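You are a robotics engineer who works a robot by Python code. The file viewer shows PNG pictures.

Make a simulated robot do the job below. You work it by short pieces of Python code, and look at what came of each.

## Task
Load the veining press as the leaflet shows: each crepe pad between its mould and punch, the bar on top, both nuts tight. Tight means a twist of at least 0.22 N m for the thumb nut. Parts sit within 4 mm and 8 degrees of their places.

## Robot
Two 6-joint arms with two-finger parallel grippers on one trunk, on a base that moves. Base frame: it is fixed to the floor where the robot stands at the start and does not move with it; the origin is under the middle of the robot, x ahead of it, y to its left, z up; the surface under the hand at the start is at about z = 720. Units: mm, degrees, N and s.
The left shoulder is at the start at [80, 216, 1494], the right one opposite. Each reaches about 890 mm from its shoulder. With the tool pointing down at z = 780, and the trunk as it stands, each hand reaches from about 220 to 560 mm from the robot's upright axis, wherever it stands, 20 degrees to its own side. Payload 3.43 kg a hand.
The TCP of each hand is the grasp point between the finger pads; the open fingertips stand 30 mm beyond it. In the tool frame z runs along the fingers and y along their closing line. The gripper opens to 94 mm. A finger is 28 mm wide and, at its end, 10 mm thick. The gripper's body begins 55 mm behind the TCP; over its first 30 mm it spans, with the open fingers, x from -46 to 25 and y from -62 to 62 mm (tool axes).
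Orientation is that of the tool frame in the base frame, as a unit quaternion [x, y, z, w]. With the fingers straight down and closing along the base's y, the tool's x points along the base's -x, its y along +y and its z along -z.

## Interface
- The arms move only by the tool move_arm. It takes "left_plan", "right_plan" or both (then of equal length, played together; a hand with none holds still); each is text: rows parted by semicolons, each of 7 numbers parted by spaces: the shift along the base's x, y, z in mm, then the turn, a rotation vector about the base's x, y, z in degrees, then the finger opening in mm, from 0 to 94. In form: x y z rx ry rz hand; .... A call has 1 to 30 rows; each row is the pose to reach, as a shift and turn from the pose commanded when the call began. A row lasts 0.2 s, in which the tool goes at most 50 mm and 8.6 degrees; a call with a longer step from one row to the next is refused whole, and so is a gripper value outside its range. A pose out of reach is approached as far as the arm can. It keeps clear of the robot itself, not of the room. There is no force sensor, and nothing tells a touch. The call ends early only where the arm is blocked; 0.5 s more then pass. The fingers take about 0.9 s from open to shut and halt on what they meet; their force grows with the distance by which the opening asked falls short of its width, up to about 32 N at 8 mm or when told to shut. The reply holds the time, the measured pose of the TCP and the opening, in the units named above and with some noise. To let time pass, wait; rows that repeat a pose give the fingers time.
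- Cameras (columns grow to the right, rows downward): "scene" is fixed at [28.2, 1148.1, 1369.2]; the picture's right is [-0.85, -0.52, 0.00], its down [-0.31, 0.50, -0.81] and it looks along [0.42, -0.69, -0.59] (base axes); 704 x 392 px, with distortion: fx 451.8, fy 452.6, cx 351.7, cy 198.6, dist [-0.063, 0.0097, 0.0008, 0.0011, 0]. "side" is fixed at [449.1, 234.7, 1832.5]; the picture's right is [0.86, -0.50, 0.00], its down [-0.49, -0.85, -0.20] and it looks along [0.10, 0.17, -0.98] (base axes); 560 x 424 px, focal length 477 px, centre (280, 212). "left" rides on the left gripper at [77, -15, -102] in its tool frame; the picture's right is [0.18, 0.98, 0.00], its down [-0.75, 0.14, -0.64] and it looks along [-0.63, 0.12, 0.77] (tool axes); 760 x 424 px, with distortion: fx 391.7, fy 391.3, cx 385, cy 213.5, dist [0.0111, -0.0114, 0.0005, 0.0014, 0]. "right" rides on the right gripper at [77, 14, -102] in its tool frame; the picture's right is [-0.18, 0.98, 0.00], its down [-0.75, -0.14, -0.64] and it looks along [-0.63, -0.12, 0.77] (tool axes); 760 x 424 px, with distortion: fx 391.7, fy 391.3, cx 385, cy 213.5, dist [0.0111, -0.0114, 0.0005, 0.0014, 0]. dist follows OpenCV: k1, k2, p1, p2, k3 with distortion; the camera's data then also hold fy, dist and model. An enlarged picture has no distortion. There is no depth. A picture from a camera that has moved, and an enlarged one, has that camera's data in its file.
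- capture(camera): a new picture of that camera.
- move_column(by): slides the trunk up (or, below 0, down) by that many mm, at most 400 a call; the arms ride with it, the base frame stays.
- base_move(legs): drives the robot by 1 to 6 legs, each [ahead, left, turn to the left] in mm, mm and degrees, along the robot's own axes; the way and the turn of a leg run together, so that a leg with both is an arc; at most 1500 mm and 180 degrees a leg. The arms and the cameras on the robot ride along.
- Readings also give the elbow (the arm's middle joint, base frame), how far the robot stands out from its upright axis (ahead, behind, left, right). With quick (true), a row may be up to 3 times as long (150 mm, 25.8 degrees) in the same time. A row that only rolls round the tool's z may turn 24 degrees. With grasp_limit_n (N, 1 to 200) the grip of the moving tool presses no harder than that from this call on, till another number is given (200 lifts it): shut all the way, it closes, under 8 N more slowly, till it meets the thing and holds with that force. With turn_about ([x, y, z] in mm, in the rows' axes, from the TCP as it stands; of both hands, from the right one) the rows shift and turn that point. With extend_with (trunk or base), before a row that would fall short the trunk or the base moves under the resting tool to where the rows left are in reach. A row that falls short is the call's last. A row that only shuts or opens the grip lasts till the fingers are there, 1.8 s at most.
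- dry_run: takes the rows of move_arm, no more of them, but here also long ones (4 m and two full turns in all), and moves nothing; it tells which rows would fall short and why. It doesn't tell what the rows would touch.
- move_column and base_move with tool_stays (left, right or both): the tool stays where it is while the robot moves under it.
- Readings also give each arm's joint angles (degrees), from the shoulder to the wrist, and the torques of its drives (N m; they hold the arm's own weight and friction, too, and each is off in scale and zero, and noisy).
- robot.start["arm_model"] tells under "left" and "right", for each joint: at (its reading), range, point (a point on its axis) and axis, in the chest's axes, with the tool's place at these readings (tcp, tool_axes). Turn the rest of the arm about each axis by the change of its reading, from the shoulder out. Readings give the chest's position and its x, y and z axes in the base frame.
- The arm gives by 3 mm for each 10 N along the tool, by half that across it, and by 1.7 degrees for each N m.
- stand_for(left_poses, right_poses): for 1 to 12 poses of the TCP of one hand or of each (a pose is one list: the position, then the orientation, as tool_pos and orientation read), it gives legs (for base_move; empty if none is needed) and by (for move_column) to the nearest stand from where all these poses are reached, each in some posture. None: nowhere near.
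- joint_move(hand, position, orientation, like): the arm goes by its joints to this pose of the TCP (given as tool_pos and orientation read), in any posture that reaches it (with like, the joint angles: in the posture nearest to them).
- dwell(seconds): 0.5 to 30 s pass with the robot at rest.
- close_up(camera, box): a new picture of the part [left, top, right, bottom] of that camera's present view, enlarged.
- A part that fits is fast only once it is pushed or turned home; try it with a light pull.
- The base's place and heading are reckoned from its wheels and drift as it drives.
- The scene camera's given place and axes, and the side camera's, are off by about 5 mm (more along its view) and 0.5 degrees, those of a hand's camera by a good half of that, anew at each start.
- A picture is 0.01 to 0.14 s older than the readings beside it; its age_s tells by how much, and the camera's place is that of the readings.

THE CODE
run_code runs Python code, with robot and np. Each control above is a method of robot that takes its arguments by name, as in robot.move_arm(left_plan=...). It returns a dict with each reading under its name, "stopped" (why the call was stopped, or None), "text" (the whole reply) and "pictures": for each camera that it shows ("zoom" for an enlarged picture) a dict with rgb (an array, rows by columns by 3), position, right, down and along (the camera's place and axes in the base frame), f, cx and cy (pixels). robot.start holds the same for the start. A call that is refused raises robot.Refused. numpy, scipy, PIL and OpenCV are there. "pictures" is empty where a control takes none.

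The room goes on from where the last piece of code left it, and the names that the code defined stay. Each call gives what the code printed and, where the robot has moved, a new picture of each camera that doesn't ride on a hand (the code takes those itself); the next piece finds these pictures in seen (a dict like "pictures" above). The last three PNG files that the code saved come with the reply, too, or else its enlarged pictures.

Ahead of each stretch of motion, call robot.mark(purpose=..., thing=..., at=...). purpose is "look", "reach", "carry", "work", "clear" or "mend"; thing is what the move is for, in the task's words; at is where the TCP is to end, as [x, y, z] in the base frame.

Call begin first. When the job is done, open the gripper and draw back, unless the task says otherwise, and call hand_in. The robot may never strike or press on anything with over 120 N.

Request:
begin()

```text
The code runs in /workdir/runs/start0.
time: 0.0
left_tool_pos: [315.4, 456.5, 1023.8]
left_orientation: [0.0, 1.0, 0.0, 0.0]
left_grip_width: 93.9
left_joint angles: [45.6, -0.8, 0.0, 115.0, 0.0, -114.2, -45.5]
left_joint torques: [0.47, 5.96, 0.03, 10.09, -0.05, -0.07, -0.02]
left_elbow: [103.3, 238.0, 1131.5]
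right_tool_pos: [460.4, 19.0, 1055.5]
right_orientation: [0.0, 1.0, 0.0, 0.001]
right_grip_width: 94.3
right_joint angles: [-31.7, 17.4, 0.0, 97.7, 0.0, -115.1, 31.7]
right_joint torques: [-0.66, 14.62, -0.09, 6.99, 0.09, 0.07, -0.08]
right_elbow: [201.7, -141.8, 1160.0]
trunk travel left (down, up): [-826.0, 14.0]
robot x, y, heading: [2.3, -2.2, 0.1]
stands out: [514.0, 332.0, 518.0, 312.0]
chest position: [1.2, 0.1, 1494.7]
chest axes: [[1.0, 0.0, -0.0002], [0.0, 1.0, -0.0001], [0.0002, 0.0001, 1.0]]
at 0 s; pictures: scene, side
```

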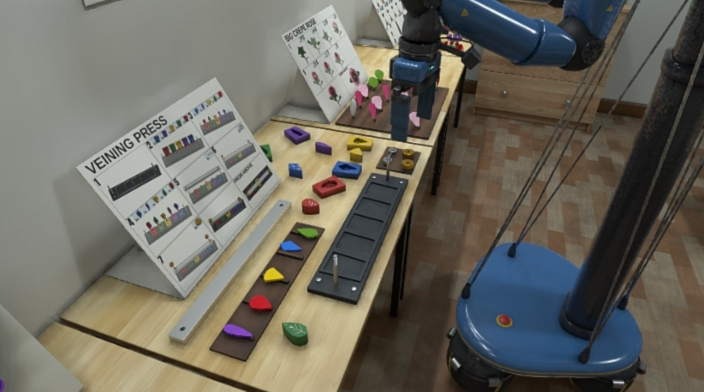

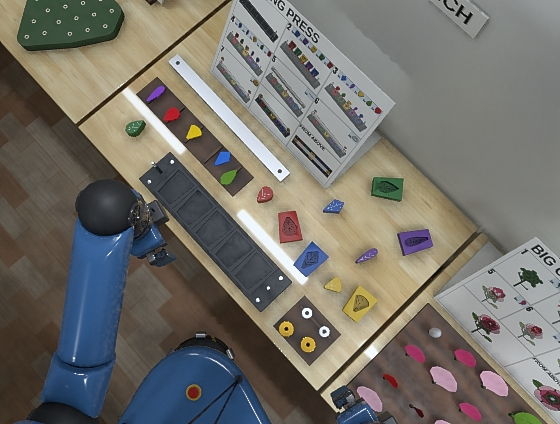

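```python
from PIL import Image
import cv2, json
print(robot.start.keys())
print(robot.start['text'])
print(json.dumps(robot.start['arm_model']))
def save(p,name):
    Image.fromarray(p['rgb']).save(name)
for k,p in robot.start['pictures'].items():
    print(k,{a:b for a,b in p.items() if a!='rgb'})
r=robot.close_up(camera='scene',box=[70,70,290,305])
p=r['pictures']['zoom']; print(p['rgb'].shape,{a:b for a,b in p.items() if a!='rgb'})
save(p,'a.png')
r=robot.close_up(camera='side',box=[205,0,400,195])
save(r['pictures']['zoom'],'b.png')
```

```text
dict_keys(['stopped', 'text', 'time', 'left_tool_pos', 'left_orientation', 'left_grip_width', 'left_joint angles', 'left_joint torques', 'left_elbow', 'right_tool_pos', 'right_orientation', 'right_grip_width', 'right_joint angles', 'right_joint torques', 'right_elbow', 'trunk travel left (down, up)', 'robot x, y, heading', 'stands out', 'chest position', 'chest axes', 'pictures', 'arm_model'])
time: 0.0
left_tool_pos: [315.4, 456.5, 1023.8]
left_orientation: [0.0, 1.0, 0.0, 0.0]
left_grip_width: 93.9
left_joint angles: [45.6, -0.8, 0.0, 115.0, 0.0, -114.2, -45.5]
left_joint torques: [0.47, 5.96, 0.03, 10.09, -0.05, -0.07, -0.02]
left_elbow: [103.3, 238.0, 1131.5]
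right_tool_pos: [460.4, 19.0, 1055.5]
right_orientation: [0.0, 1.0, 0.0, 0.001]
right_grip_width: 94.3
right_joint angles: [-31.7, 17.4, 0.0, 97.7, 0.0, -115.1, 31.7]
right_joint torques: [-0.66, 14.62, -0.09, 6.99, 0.09, 0.07, -0.08]
right_elbow: [201.7, -141.8, 1160.0]
trunk travel left (down, up): [-826.0, 14.0]
robot x, y, heading: [2.3, -2.2, 0.1]
stands out: [514.0, 332.0, 518.0, 312.0]
chest position: [1.2, 0.1, 1494.7]
chest axes: [[1.0, 0.0, -0.0002], [0.0, 1.0, -0.0001], [0.0002, 0.0001, 1.0]]
{"left": {"at": [45.59, -0.8, 0.0, 115.03, 0.04, -114.2, -45.53], "range": [[-107.0, 107.0], [-66.0, 124.0], [0.0, 0.0], [2.0, 147.0], [-164.0, 164.0], [-115.0, 115.0], [-172.0, 172.0]], "point": [[79.7, 215.5, 102.1], [79.7, 215.5, 0.2], [78.7, 214.4, -108.5], [102.2, 238.4, -362.7], [177.6, 315.4, -354.7], [315.4, 456.1, -266.0], [315.5, 456.1, -336.0]], "axis": [[-0.0002, -0.0001, 1.0], [0.7144, -0.6998, 0.0001], [0.0, 0.0, 0.0], [0.7144, -0.6998, 0.0001], [-0.638, -0.6514, -0.4107], [0.7142, -0.7, 0.0007], [-0.0012, -0.0001, 1.0]], "slides": [false, false, false, false, false, false, false], "tcp": [315.6, 456.1, -471.0], "tool_axes": [[-1.0, -0.0008, -0.0012], [-0.0008, 1.0, 0.0001], [0.0012, 0.0001, -1.0]]}, "right": {"at": [-31.75, 17.44, 0.0, 97.65, 0.0, -115.1, 31.74], "range": [[-107.0, 107.0], [-66.0, 124.0], [0.0, 0.0], [2.0, 147.0], [-164.0, 164.0], [-115.0, 115.0], [-172.0, 172.0]], "point": [[79.7, -215.8, 102.1], [79.7, -215.8, 0.2], [107.5, -198.6, -103.5], [202.2, -140.0, -334.4], [293.8, -83.3, -324.8], [460.1, 19.6, -233.2], [460.1, 19.6, -303.2]], "axis": [[0.0002, 0.0001, -1.0], [0.5262, -0.8504, 0.0], [0.0, 0.0, 0.0], [0.5262, -0.8504, 0.0], [0.77, 0.4765, 0.4243], [0.5262, -0.8504, 0.0001], [0.0002, 0.0, -1.0]], "slides": [false, false, false, false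, false, false, false], "tcp": [460.1, 19.6, -438.2], "tool_axes": [[-1.0, 0.0, -0.0002], [0.0, 1.0, 0.0], [0.0002, 0.0, -1.0]]}}
scene {'position': array([  28.2, 1148.1, 1369.2]), 'right': array([-0.8513, -0.5247,  0.    ]), 'down': array([-0.3083,  0.5003, -0.8091]), 'along': array([ 0.4246, -0.6888, -0.5876]), 'f': 451.8, 'cx': 351.7, 'cy': 198.6, 'fy': 452.6, 'dist': array([-0.063 ,  0.0097,  0.0008,  0.0011,  0.    ]), 'model': 'radial', 'age_s': 0.047}
right {'position': array([ 382.7,   34.4, 1156.8]), 'right': array([ 0.1849,  0.9828, -0.0011]), 'down': array([ 0.754 , -0.1411,  0.6415]), 'along': array([ 0.6303, -0.1194, -0.7671]), 'f': 391.7, 'cx': 385.0, 'cy': 213.5, 'fy': 391.3, 'dist': array([ 0.0111, -0.0114,  0.0005,  0.0014,  0.    ]), 'model': 'radial', 'age_s': 0.036}
left {'position': array([ 239.8,  440.7, 1125.2]), 'right': array([-0.1857,  0.9826, -0.0011]), 'down': array([0.7524, 0.1429, 0.643 ]), 'along': array([ 0.632 ,  0.1186, -0.7658]), 'f': 391.7, 'cx': 385.0, 'cy': 213.5, 'fy': 391.3, 'dist': array([ 0.0111, -0.0114,  0.0005,  0.0014,  0.    ]), 'model': 'radial', 'age_s': 0.034}
side {'position': array([ 449.1,  234.7, 1832.5]), 'right': array([ 0.8647, -0.5022,  0.    ]), 'down': array([-0.4922, -0.8474, -0.1992]), 'along': array([ 0.1   ,  0.1722, -0.98  ]), 'f': 477.4, 'cx': 280.0, 'cy': 212.0, 'age_s': 0.037}
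(390, 704, 3) {'position': array([  28.2, 1148.1, 1369.2]), 'right': array([-0.8513, -0.5247,  0.    ]), 'down': array([-0.3083,  0.5003, -0.8091]), 'along': array([ 0.4246, -0.6888, -0.5876]), 'f': 729.2, 'cx': 609.9, 'cy': 214.1, 'age_s': 0.047}
at 0 s; pictures: a.png, b.png
```

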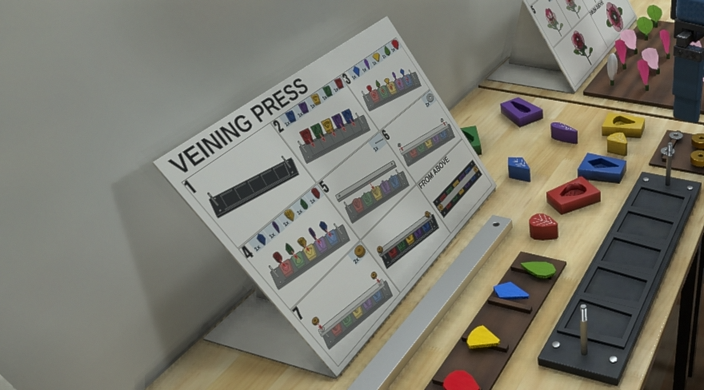

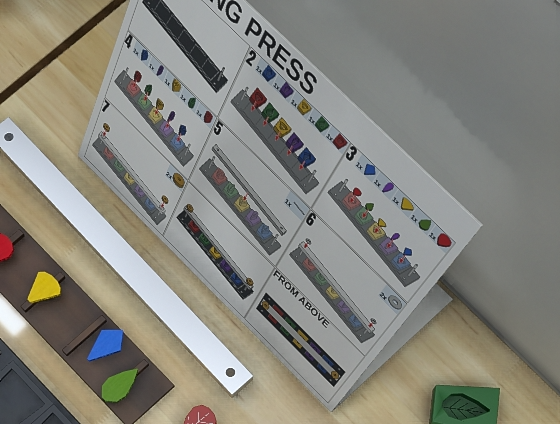

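```python
L0=robot.capture(camera='left')['pictures']['left']; save(L0,'a.png')
R0=robot.capture(camera='right')['pictures']['right']; save(R0,'b.png')
```

```text
at 0 s; pictures: a.png, b.png
```

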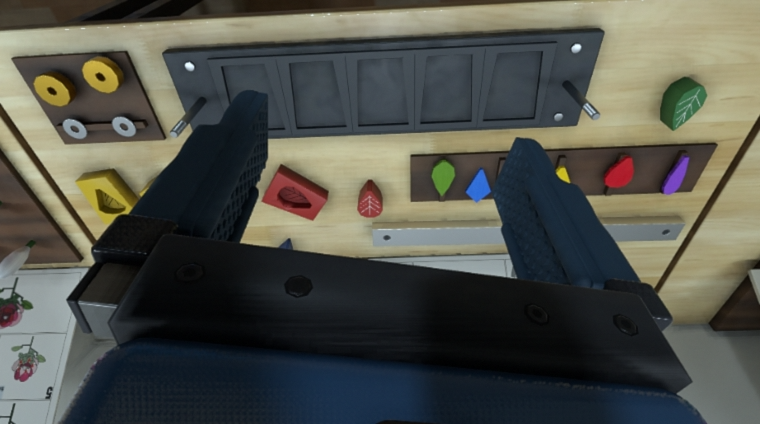

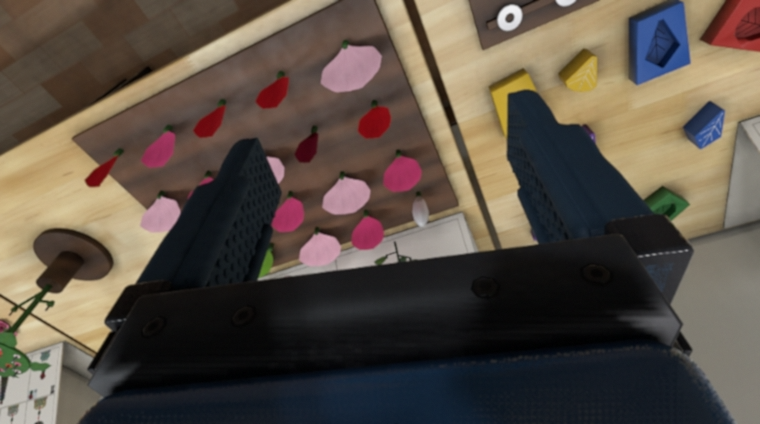

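```python
def zoom(cam,box,name=None,scale=1):
    p=robot.close_up(camera=cam,box=list(box))['pictures']['zoom']
    if name:
        im=Image.fromarray(p['rgb'])
        if scale!=1: im=im.resize((int(im.width*scale),int(im.height*scale)),Image.LANCZOS)
        im.save(name)
    return p
zoom('scene',[130,115,230,175],'a.png',1.7)
zoom('scene',[170,90,270,150],'b.png',1.7)
zoom('scene',[115,185,215,245],'c.png',1.7)
```

```text
at 0 s; pictures: a.png, b.png, c.png
```

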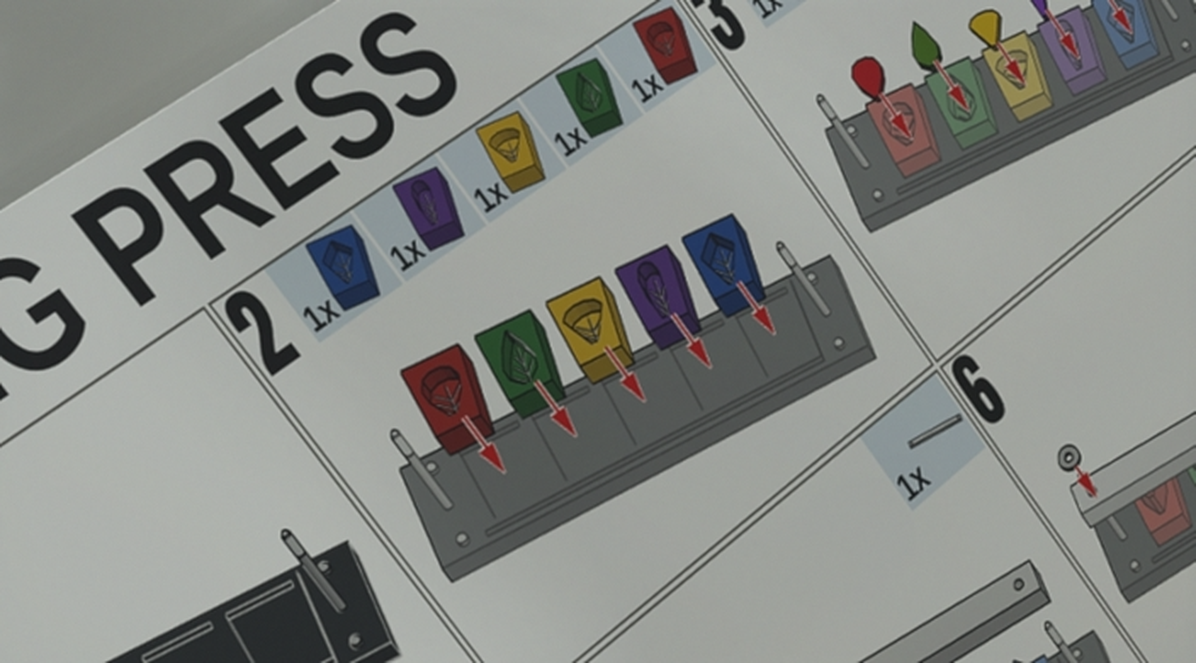

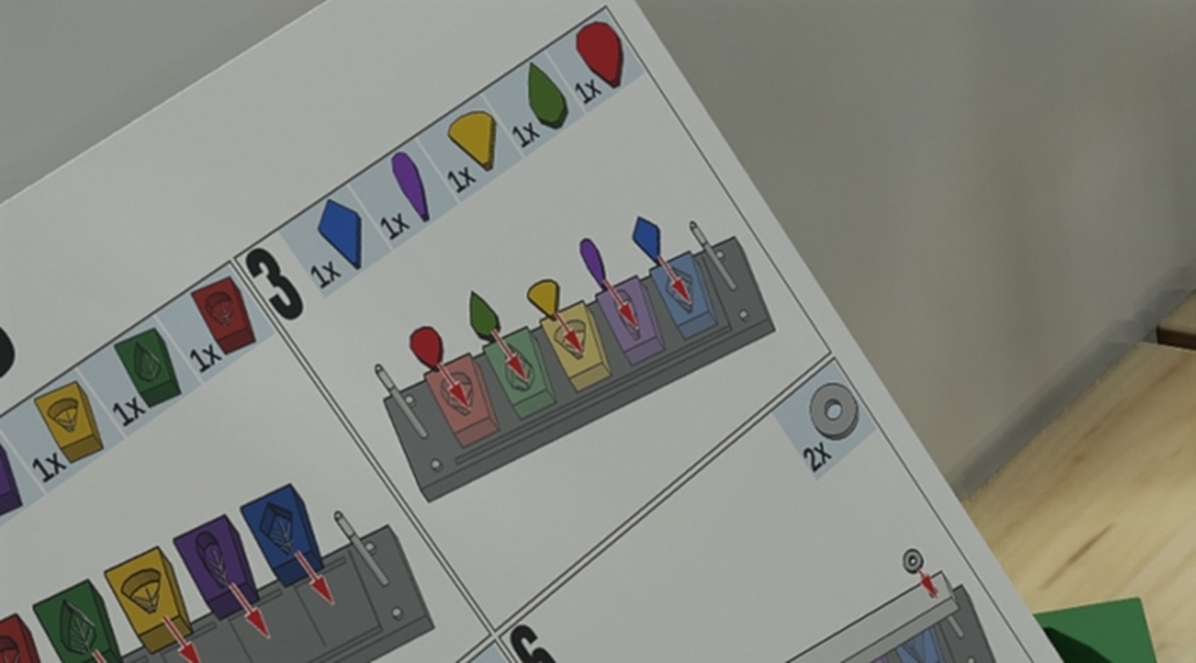

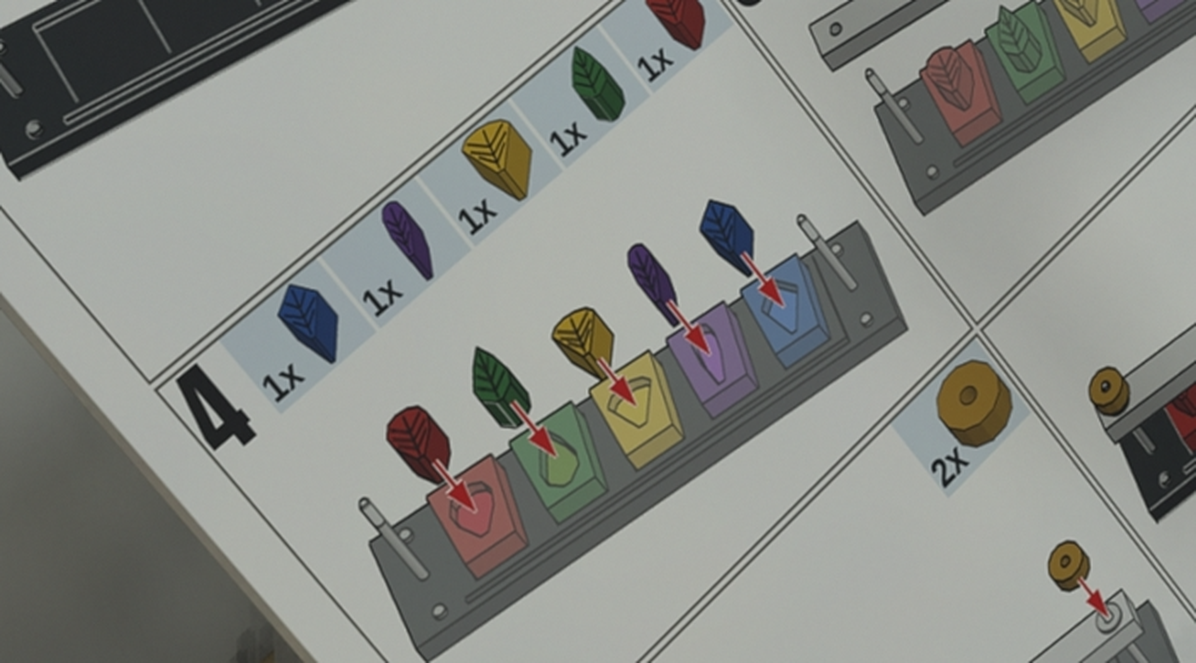

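```python
zoom('scene',[165,145,275,211],'a.png',1.7)
zoom('scene',[155,200,265,290],'b.png',1.7)
zoom('side',[255,110,335,180],'c.png',2)
```

```text
at 0 s; pictures: a.png, b.png, c.png
```

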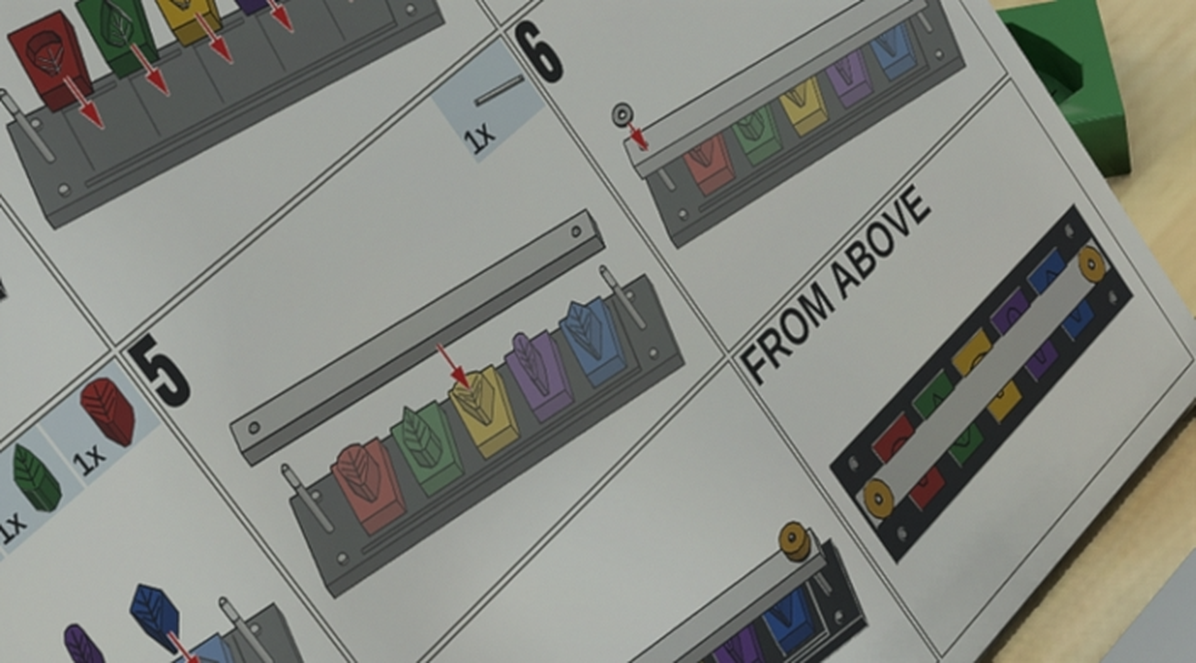

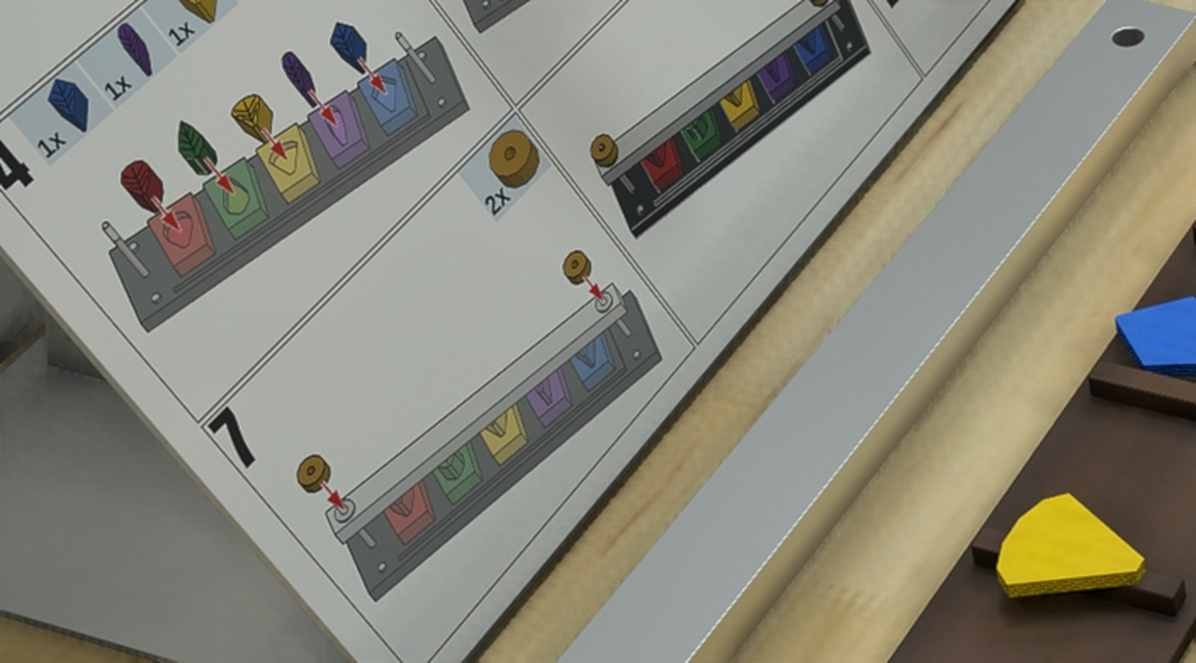

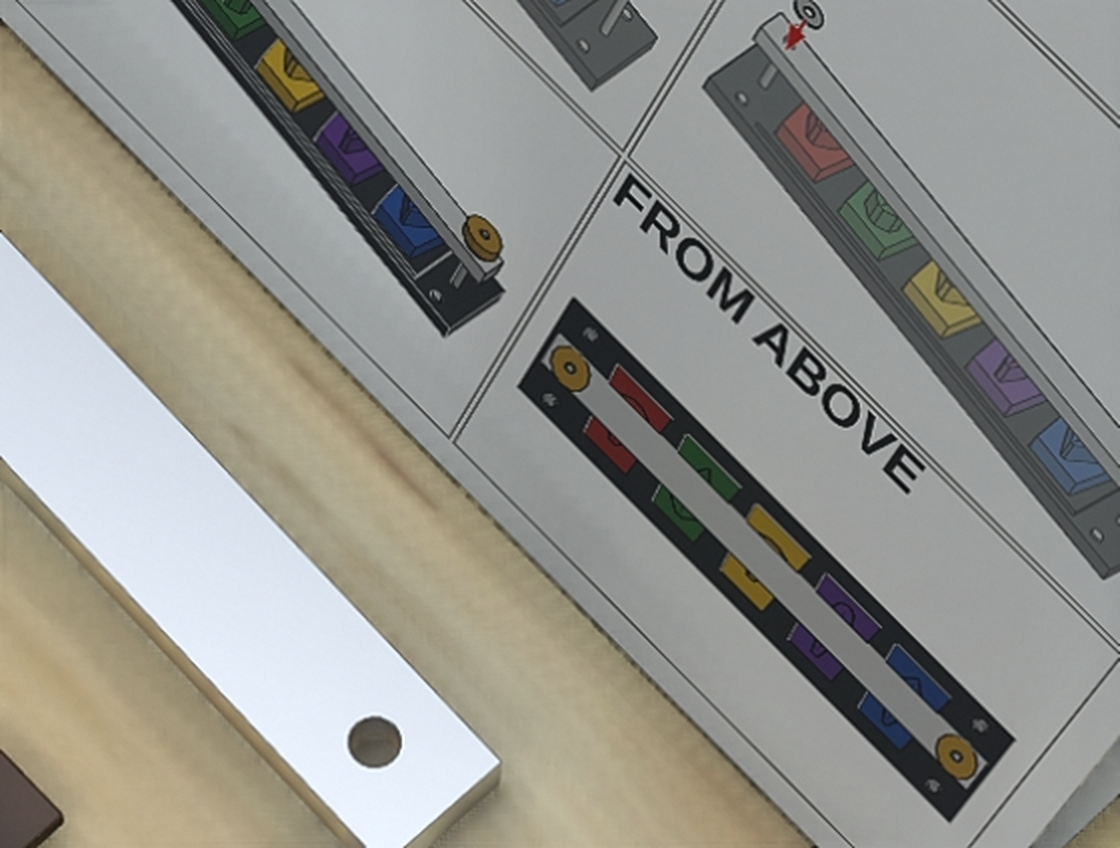

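```python
zoom('side',[130,140,300,320],'a.png',2)
zoom('side',[245,165,445,330],'b.png',2)
zoom('side',[110,50,300,210],'c.png',2)
```

```text
at 0 s; pictures: a.png, b.png, c.png
```

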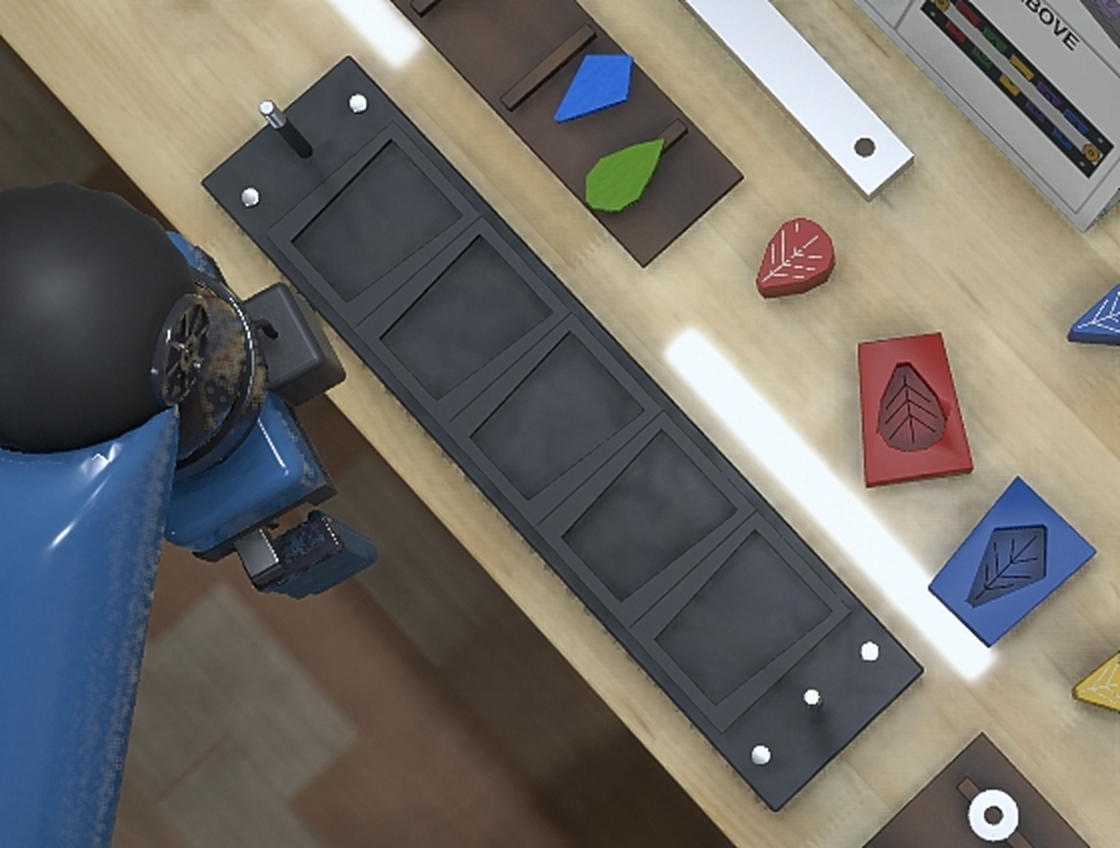

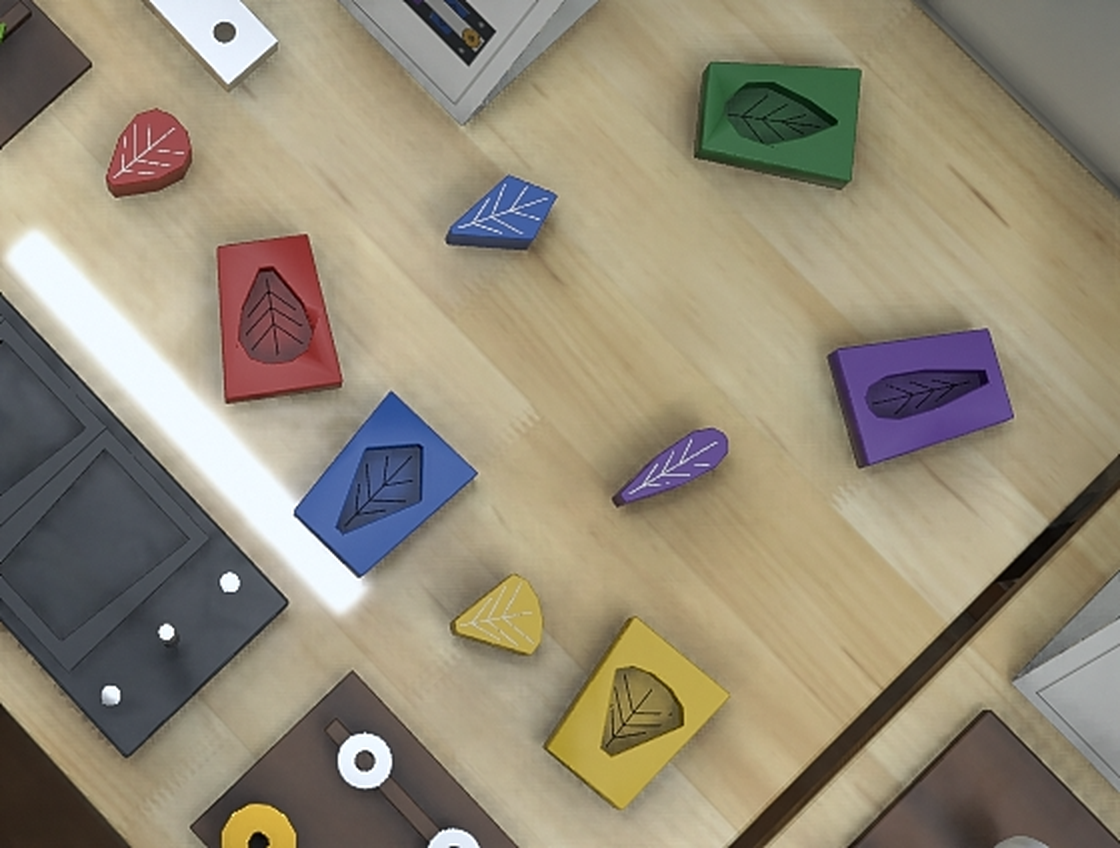

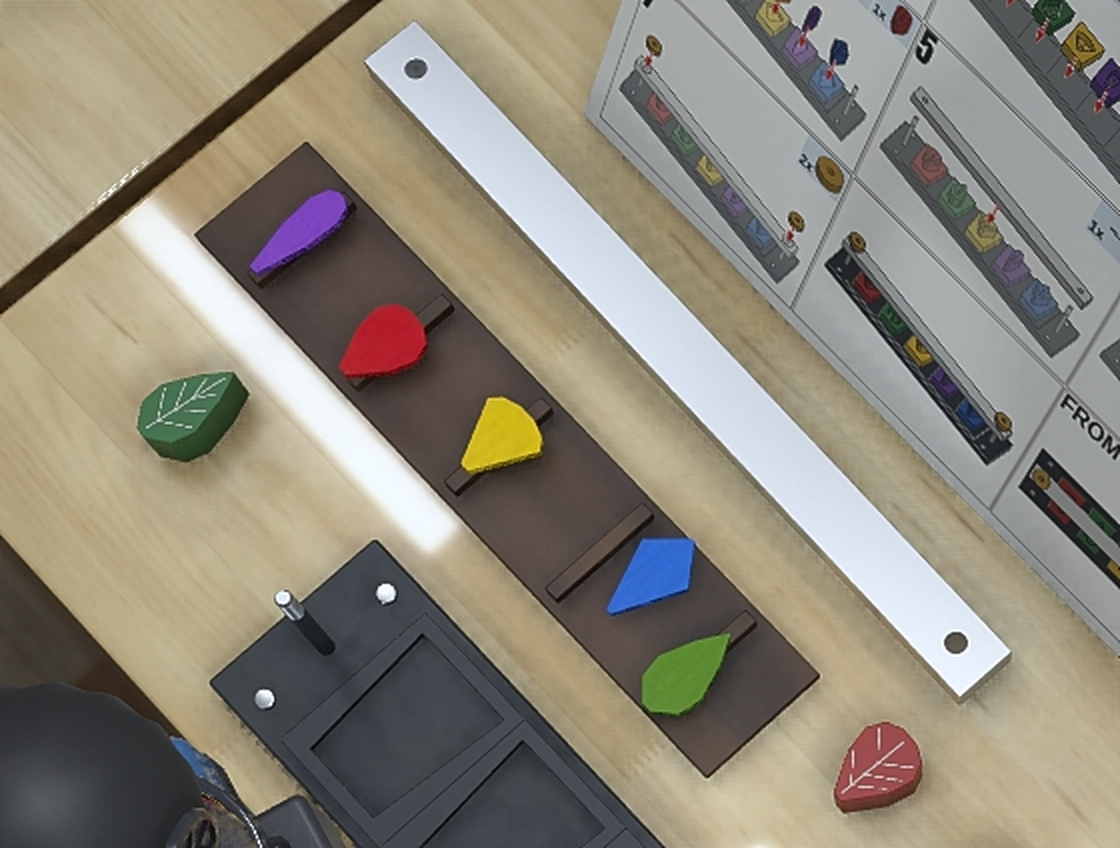

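```python
zoom('scene',[250,215,340,270],'a.png',1.7)
zoom('scene',[365,135,435,200],'b.png',1.7)
zoom('scene',[250,120,380,220],'c.png',1.7)
```

```text
at 0 s; pictures: a.png, b.png, c.png
```

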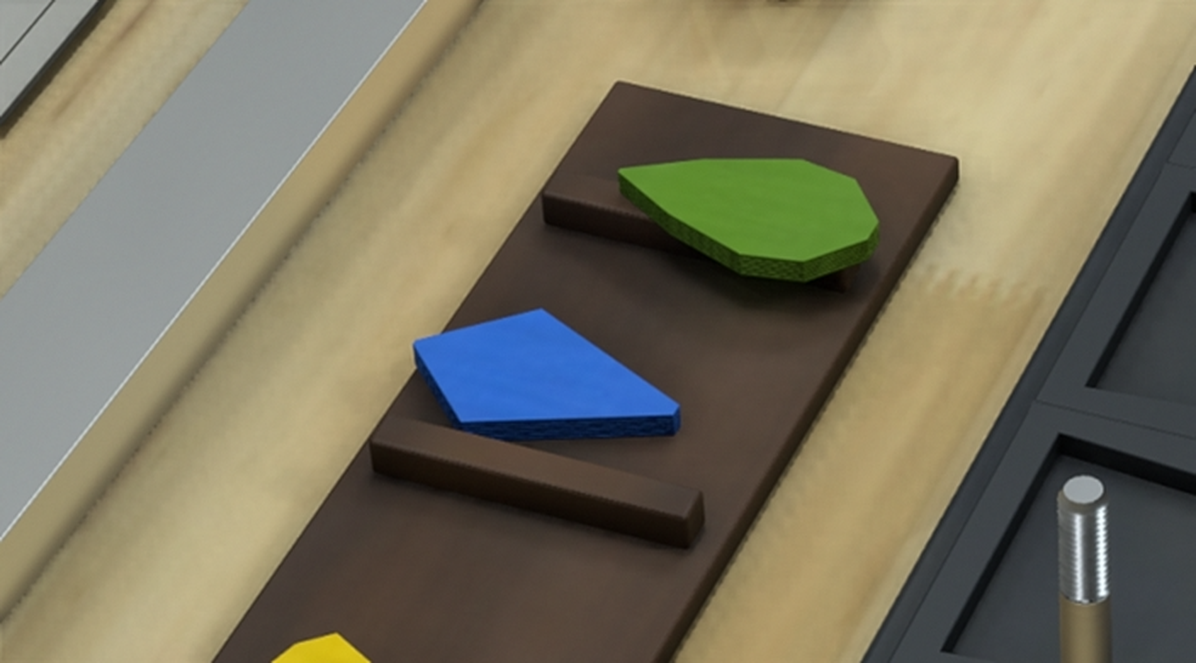

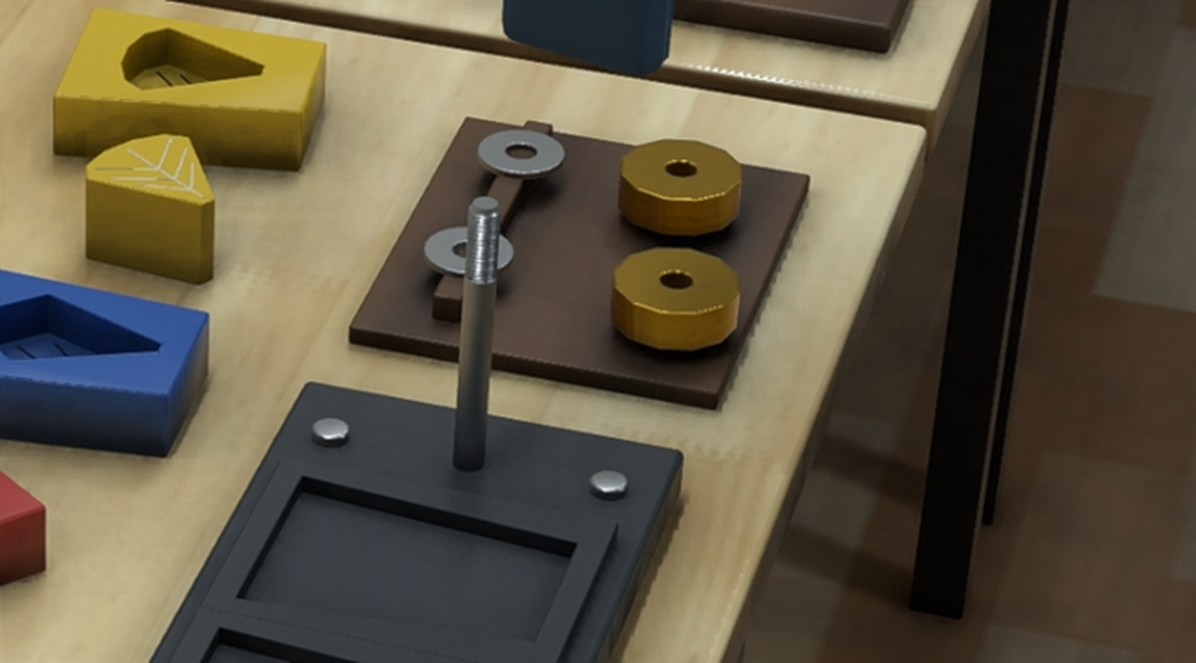

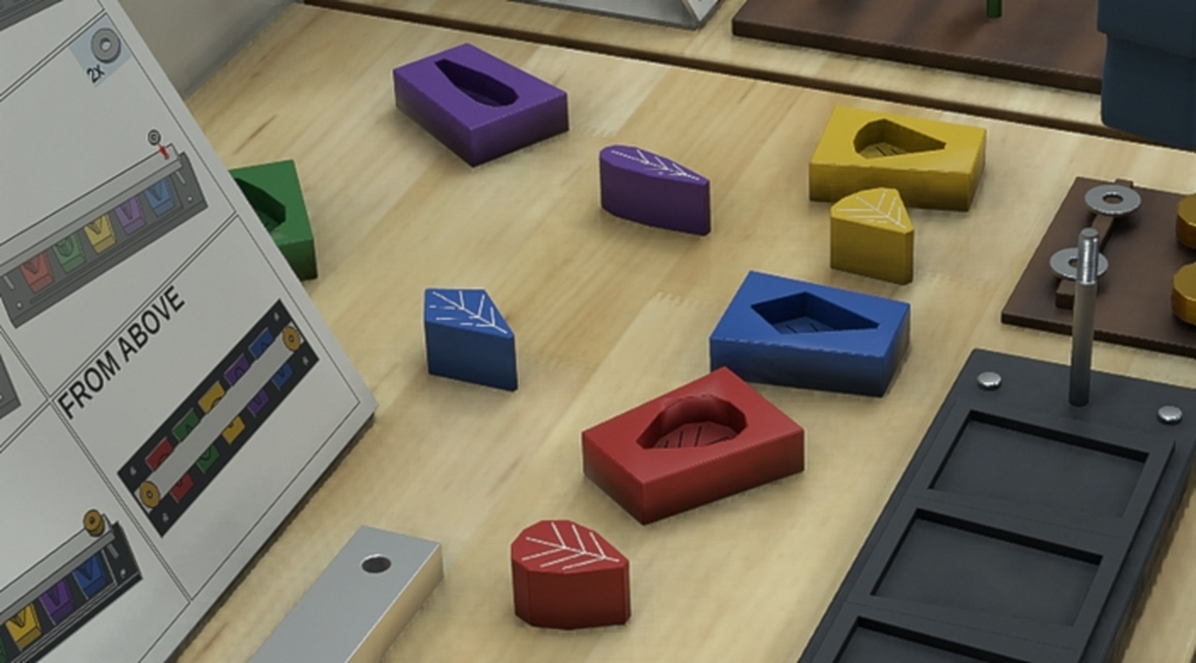

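```python
from scipy.spatial.transform import Rotation as Rot
from scipy.optimize import least_squares
import pickle
def camR(p):
    R=np.array([p['right'],p['down'],p['along']],float)
    U,S,Vt=np.linalg.svd(R); return U@Vt
def proj(p,X):
    X=np.atleast_2d(np.array(X,float))
    c=(X-np.array(p['position']))@camR(p).T
    x=c[:,0]/c[:,2]; y=c[:,1]/c[:,2]
    if 'dist' in p and p['dist'] is not None:
        k1,k2,p1,p2,k3=p['dist']; r2=x*x+y*y
        s=1+k1*r2+k2*r2**2+k3*r2**3
        x,y=x*s+2*p1*x*y+p2*(r2+2*x*x), y*s+p1*(r2+2*y*y)+2*p2*x*y
    return np.stack([p['f']*x+p['cx'],p.get('fy',p['f'])*y+p['cy']],1)
def nrm(p,uv):
    uv=np.atleast_2d(np.array(uv,float))
    if 'dist' in p and p['dist'] is not None:
        K=np.array([[p['f'],0,p['cx']],[0,p.get('fy',p['f']),p['cy']],[0,0,1]])
        return cv2.undistortPoints(uv.reshape(-1,1,2),K,np.array(p['dist'])).reshape(-1,2)
    return (uv-[p['cx'],p['cy']])/p['f']
def ray(p,uv):
    n=nrm(p,uv); d=np.c_[n,np.ones(len(n))]@camR(p)
    return d/np.linalg.norm(d,axis=1)[:,None]
def onz(p,uv,z):
    d=ray(p,uv); o=np.array(p['position'])
    return o+d*((z-o[2])/d[:,2])[:,None]
def tri(obs):
    A=np.zeros((3,3));b=np.zeros(3)
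    for p,uv in obs:
        d=ray(p,uv)[0];M=np.eye(3)-np.outer(d,d);A+=M;b+=M@np.array(p['position'])
    X=np.linalg.solve(A,b)
    res=[np.linalg.norm(np.cross(ray(p,uv)[0],X-np.array(p['position']))) for p,uv in obs]
    return X,np.round(res,1)
np.set_printoptions(precision=2,suppress=True,linewidth=170)
S0=robot.start['pictures']['side'];C0=robot.start['pictures']['scene']
for nm,a,b,c in [('postL',(156.5,164),(335,256),(594,114)),('postR',(271.5,287),(389,156),(173,135)),('boltLfar',(176,162),(319,288),(558,117)),('barL',(178,63),(182,328),(666,233)),('barR',(282,172),(286,205),(386,237))]:
    print(nm,tri([(S0,a),(C0,b),(L0,c)]))
```

```text
postL (array([366.41, 651.74, 801.09]), array([3. , 4.2, 6.8]))
postR (array([454.29, 281.55, 799.85]), array([3.2, 0.6, 3.2]))
boltLfar (array([402.66, 666.94, 715.27]), array([3.6, 2.8, 2.5]))
barL (array([531.27, 884.31, 734.78]), array([0.9, 4.7, 5.2]))
barR (array([609.11, 508.74, 732.44]), array([5.5, 4.6, 3.6]))
at 0 s; pictures: none, as the robot has not moved
```

```python
def hires(cam,box,s=5):
    """stitched undistorted pinhole picture of box (px of that camera) at s times"""
    base=robot.capture(camera=cam)['pictures'][cam]
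    H,W=base['rgb'].shape[:2]
    tw,th=W/s,H/s
    l,t,r,b=box
    f=base['f']*s
    out=dict(position=np.array(base['position']),right=base['right'],down=base['down'],along=base['along'],f=f,cx=(base['cx']-l)*s,cy=(base['cy']-t)*s,cam=cam)
    ow,oh=int((r-l)*s),int((b-t)*s)
    acc=np.zeros((oh,ow,3),np.float32);wt=np.zeros((oh,ow),np.float32)
    nx=max(1,int(np.ceil((r-l-tw)/(tw*0.88)))+1);ny=max(1,int(np.ceil((b-t-th)/(th*0.88)))+1)
    poses=[]
    for y in np.linspace(t,max(t,b-th),ny):
        for x in np.linspace(l,max(l,r-tw),nx):
            x=min(x,W-tw);y=min(y,H-th)
            p=robot.close_up(camera=cam,box=[float(x),float(y),float(x+tw),float(y+th)])['pictures']['zoom']
            poses.append(np.r_[p['position'],p['right'],p['down'],p['along']])
            k=f/p['f']
            M=np.array([[k,0,out['cx']-0.5-k*(p['cx']-0.5)],[0,k,out['cy']-0.5-k*(p['cy']-0.5)]])
            h,w=p['rgb'].shape[:2]
            wy=np.minimum(np.arange(h),np.arange(h)[::-1]);wx=np.minimum(np.arange(w),np.arange(w)[::-1])
            ww=np.clip(np.minimum.outer(wy,wx)-1,0,20).astype(np.float32)
            a=cv2.warpAffine(p['rgb'].astype(np.float32),M,(ow,oh),flags=cv2.INTER_LINEAR)
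            w2=cv2.warpAffine(ww,M,(ow,oh),flags=cv2.INTER_LINEAR)
            acc+=a*w2[...,None];wt+=w2
    out['rgb']=np.clip(acc/np.maximum(wt,1e-6)[...,None],0,255).astype(np.uint8)
    P=np.array(poses);m=P.mean(0)
    out['position'],out['right'],out['down'],out['along']=m[:3],m[3:6],m[6:9],m[9:12]
    out['sd']=P.std(0)
    return out
import time
t=time.time()
SH=hires('side',[100,40,450,380],6);print(time.time()-t,SH['sd'])
CH=hires('scene',[150,110,440,370],6);print(time.time()-t,CH['sd'])
LH=hires('left',[0,10,760,280],3);print(time.time()-t,LH['sd'])
RH=hires('right',[440,0,760,240],3);print(time.time()-t,RH['sd'])
save(LH,'a.png');save(RH,'b.png')
```

```text
31.954368591308594 [0. 0. 0. 0. 0. 0. 0. 0. 0. 0. 0. 0.]
48.713316440582275 [0. 0. 0. 0. 0. 0. 0. 0. 0. 0. 0. 0.]
62.81138777732849 [0. 0. 0. 0. 0. 0. 0. 0. 0. 0. 0. 0.]
67.72479844093323 [0. 0. 0. 0. 0. 0. 0. 0. 0. 0. 0. 0.]
at 0 s; pictures: b.png
```

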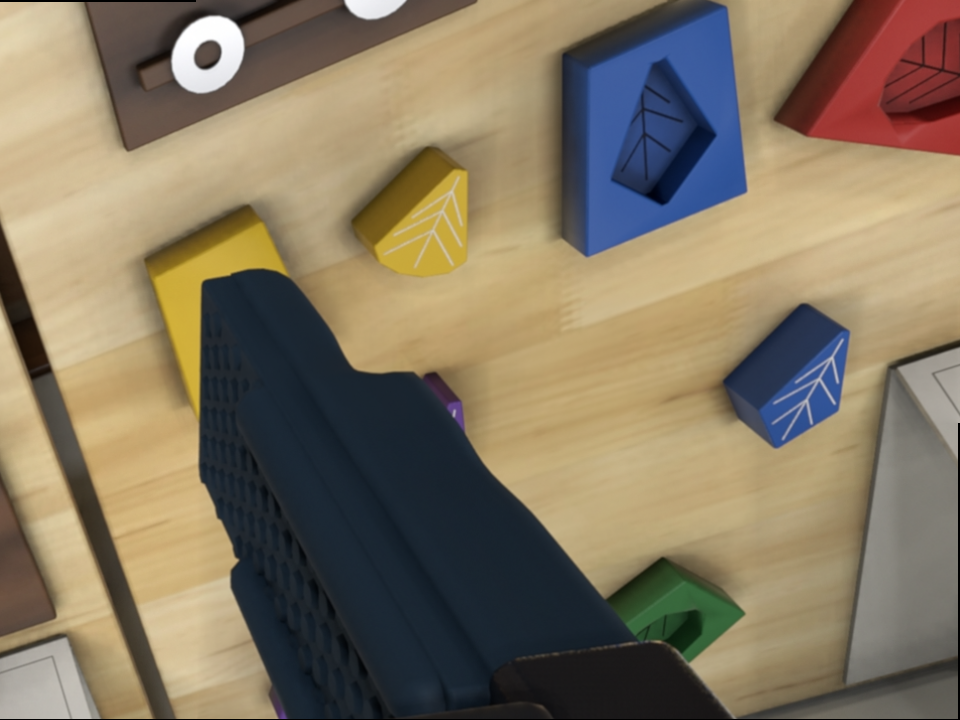

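```python
def crop(p,box,s=1.0):
    l,t,r,b=[int(v) for v in box]
    im=np.array(Image.fromarray(p['rgb']).crop((l,t,r,b)).resize((int((r-l)*s),int((b-t)*s)),Image.LANCZOS))
    q=dict(p);q['rgb']=im;q['f']=p['f']*s;q['cx']=(p['cx']-l)*s;q['cy']=(p['cy']-t)*s
    if 'fy' in p:q['fy']=p['fy']*s
    return q
print(SH['rgb'].shape,CH['rgb'].shape,LH['rgb'].shape)
La=crop(LH,[0,0,1140,810]);Lb=crop(LH,[1140,0,2280,810])
save(La,'a.png');save(Lb,'b.png')
```

```text
(2040, 2100, 3) (1560, 1740, 3) (810, 2280, 3)
at 0 s; pictures: a.png, b.png
```

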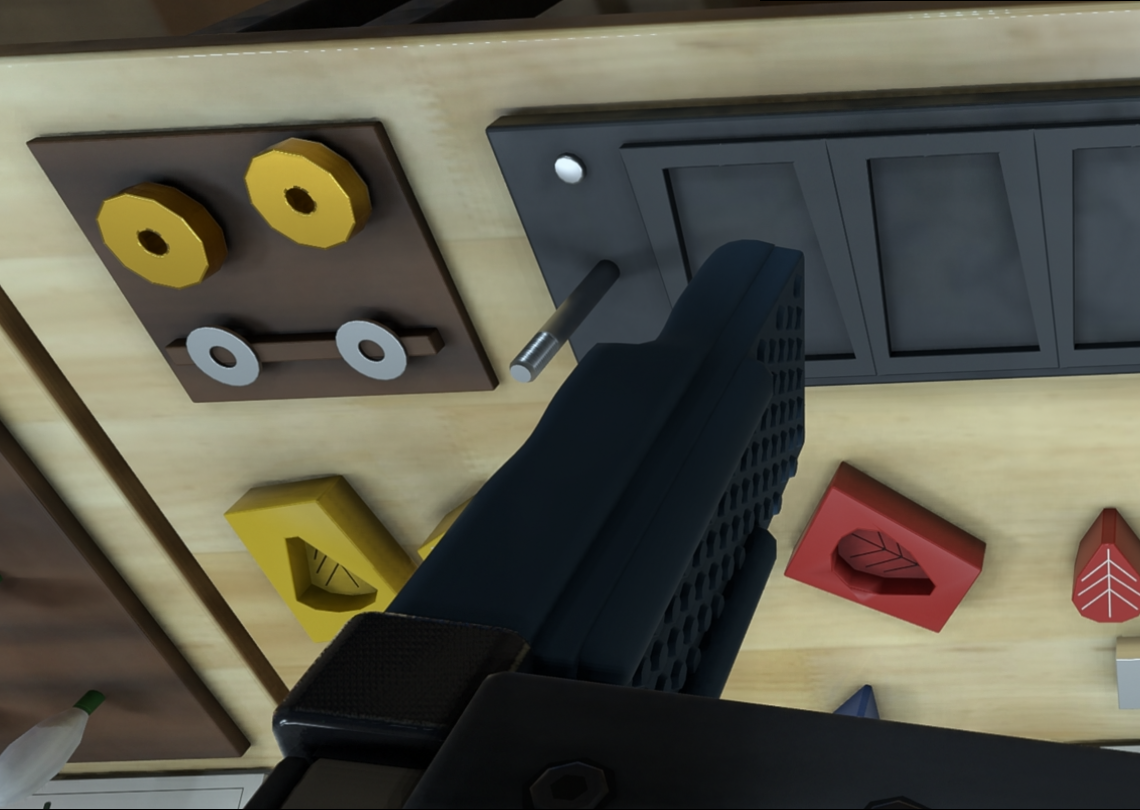

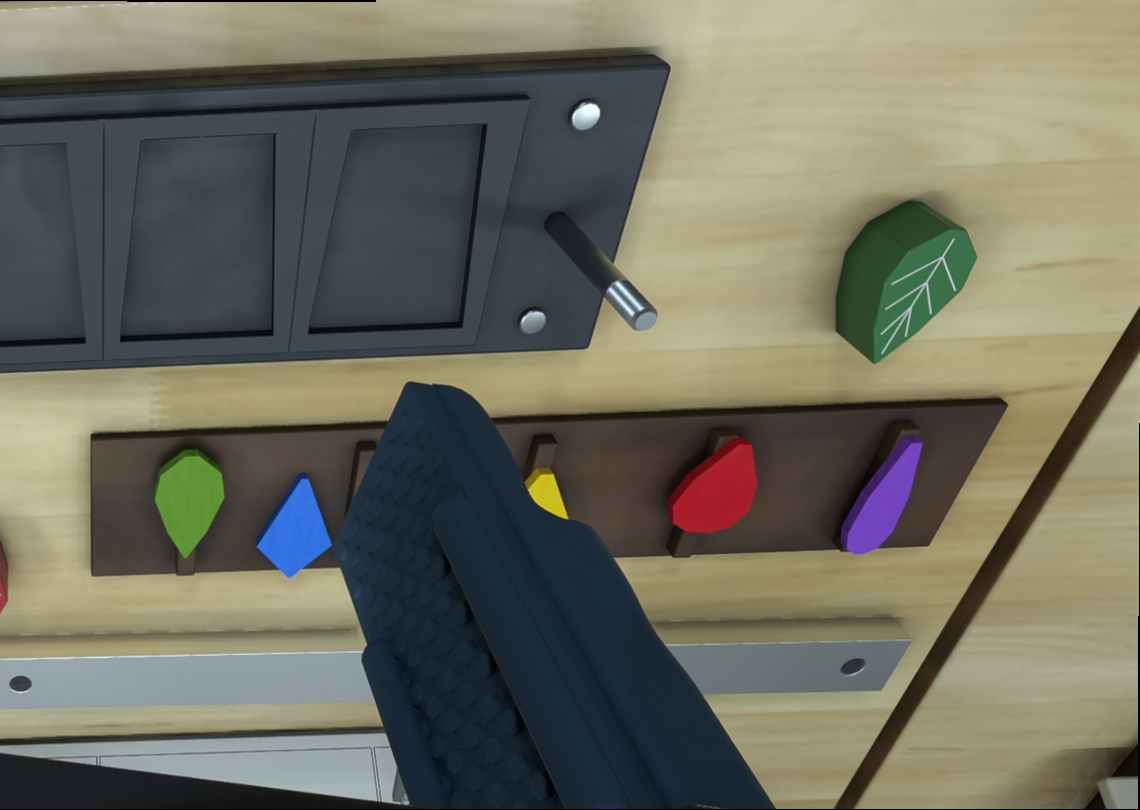

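```python
Sa=crop(SH,[100,50,1200,950]);Sb=crop(SH,[200,600,1300,1700]);Sc=crop(SH,[1000,1100,2100,2000])
save(Sa,'a.png');save(Sb,'b.png');save(Sc,'c.png')
```

```text
at 0 s; pictures: a.png, b.png, c.png
```

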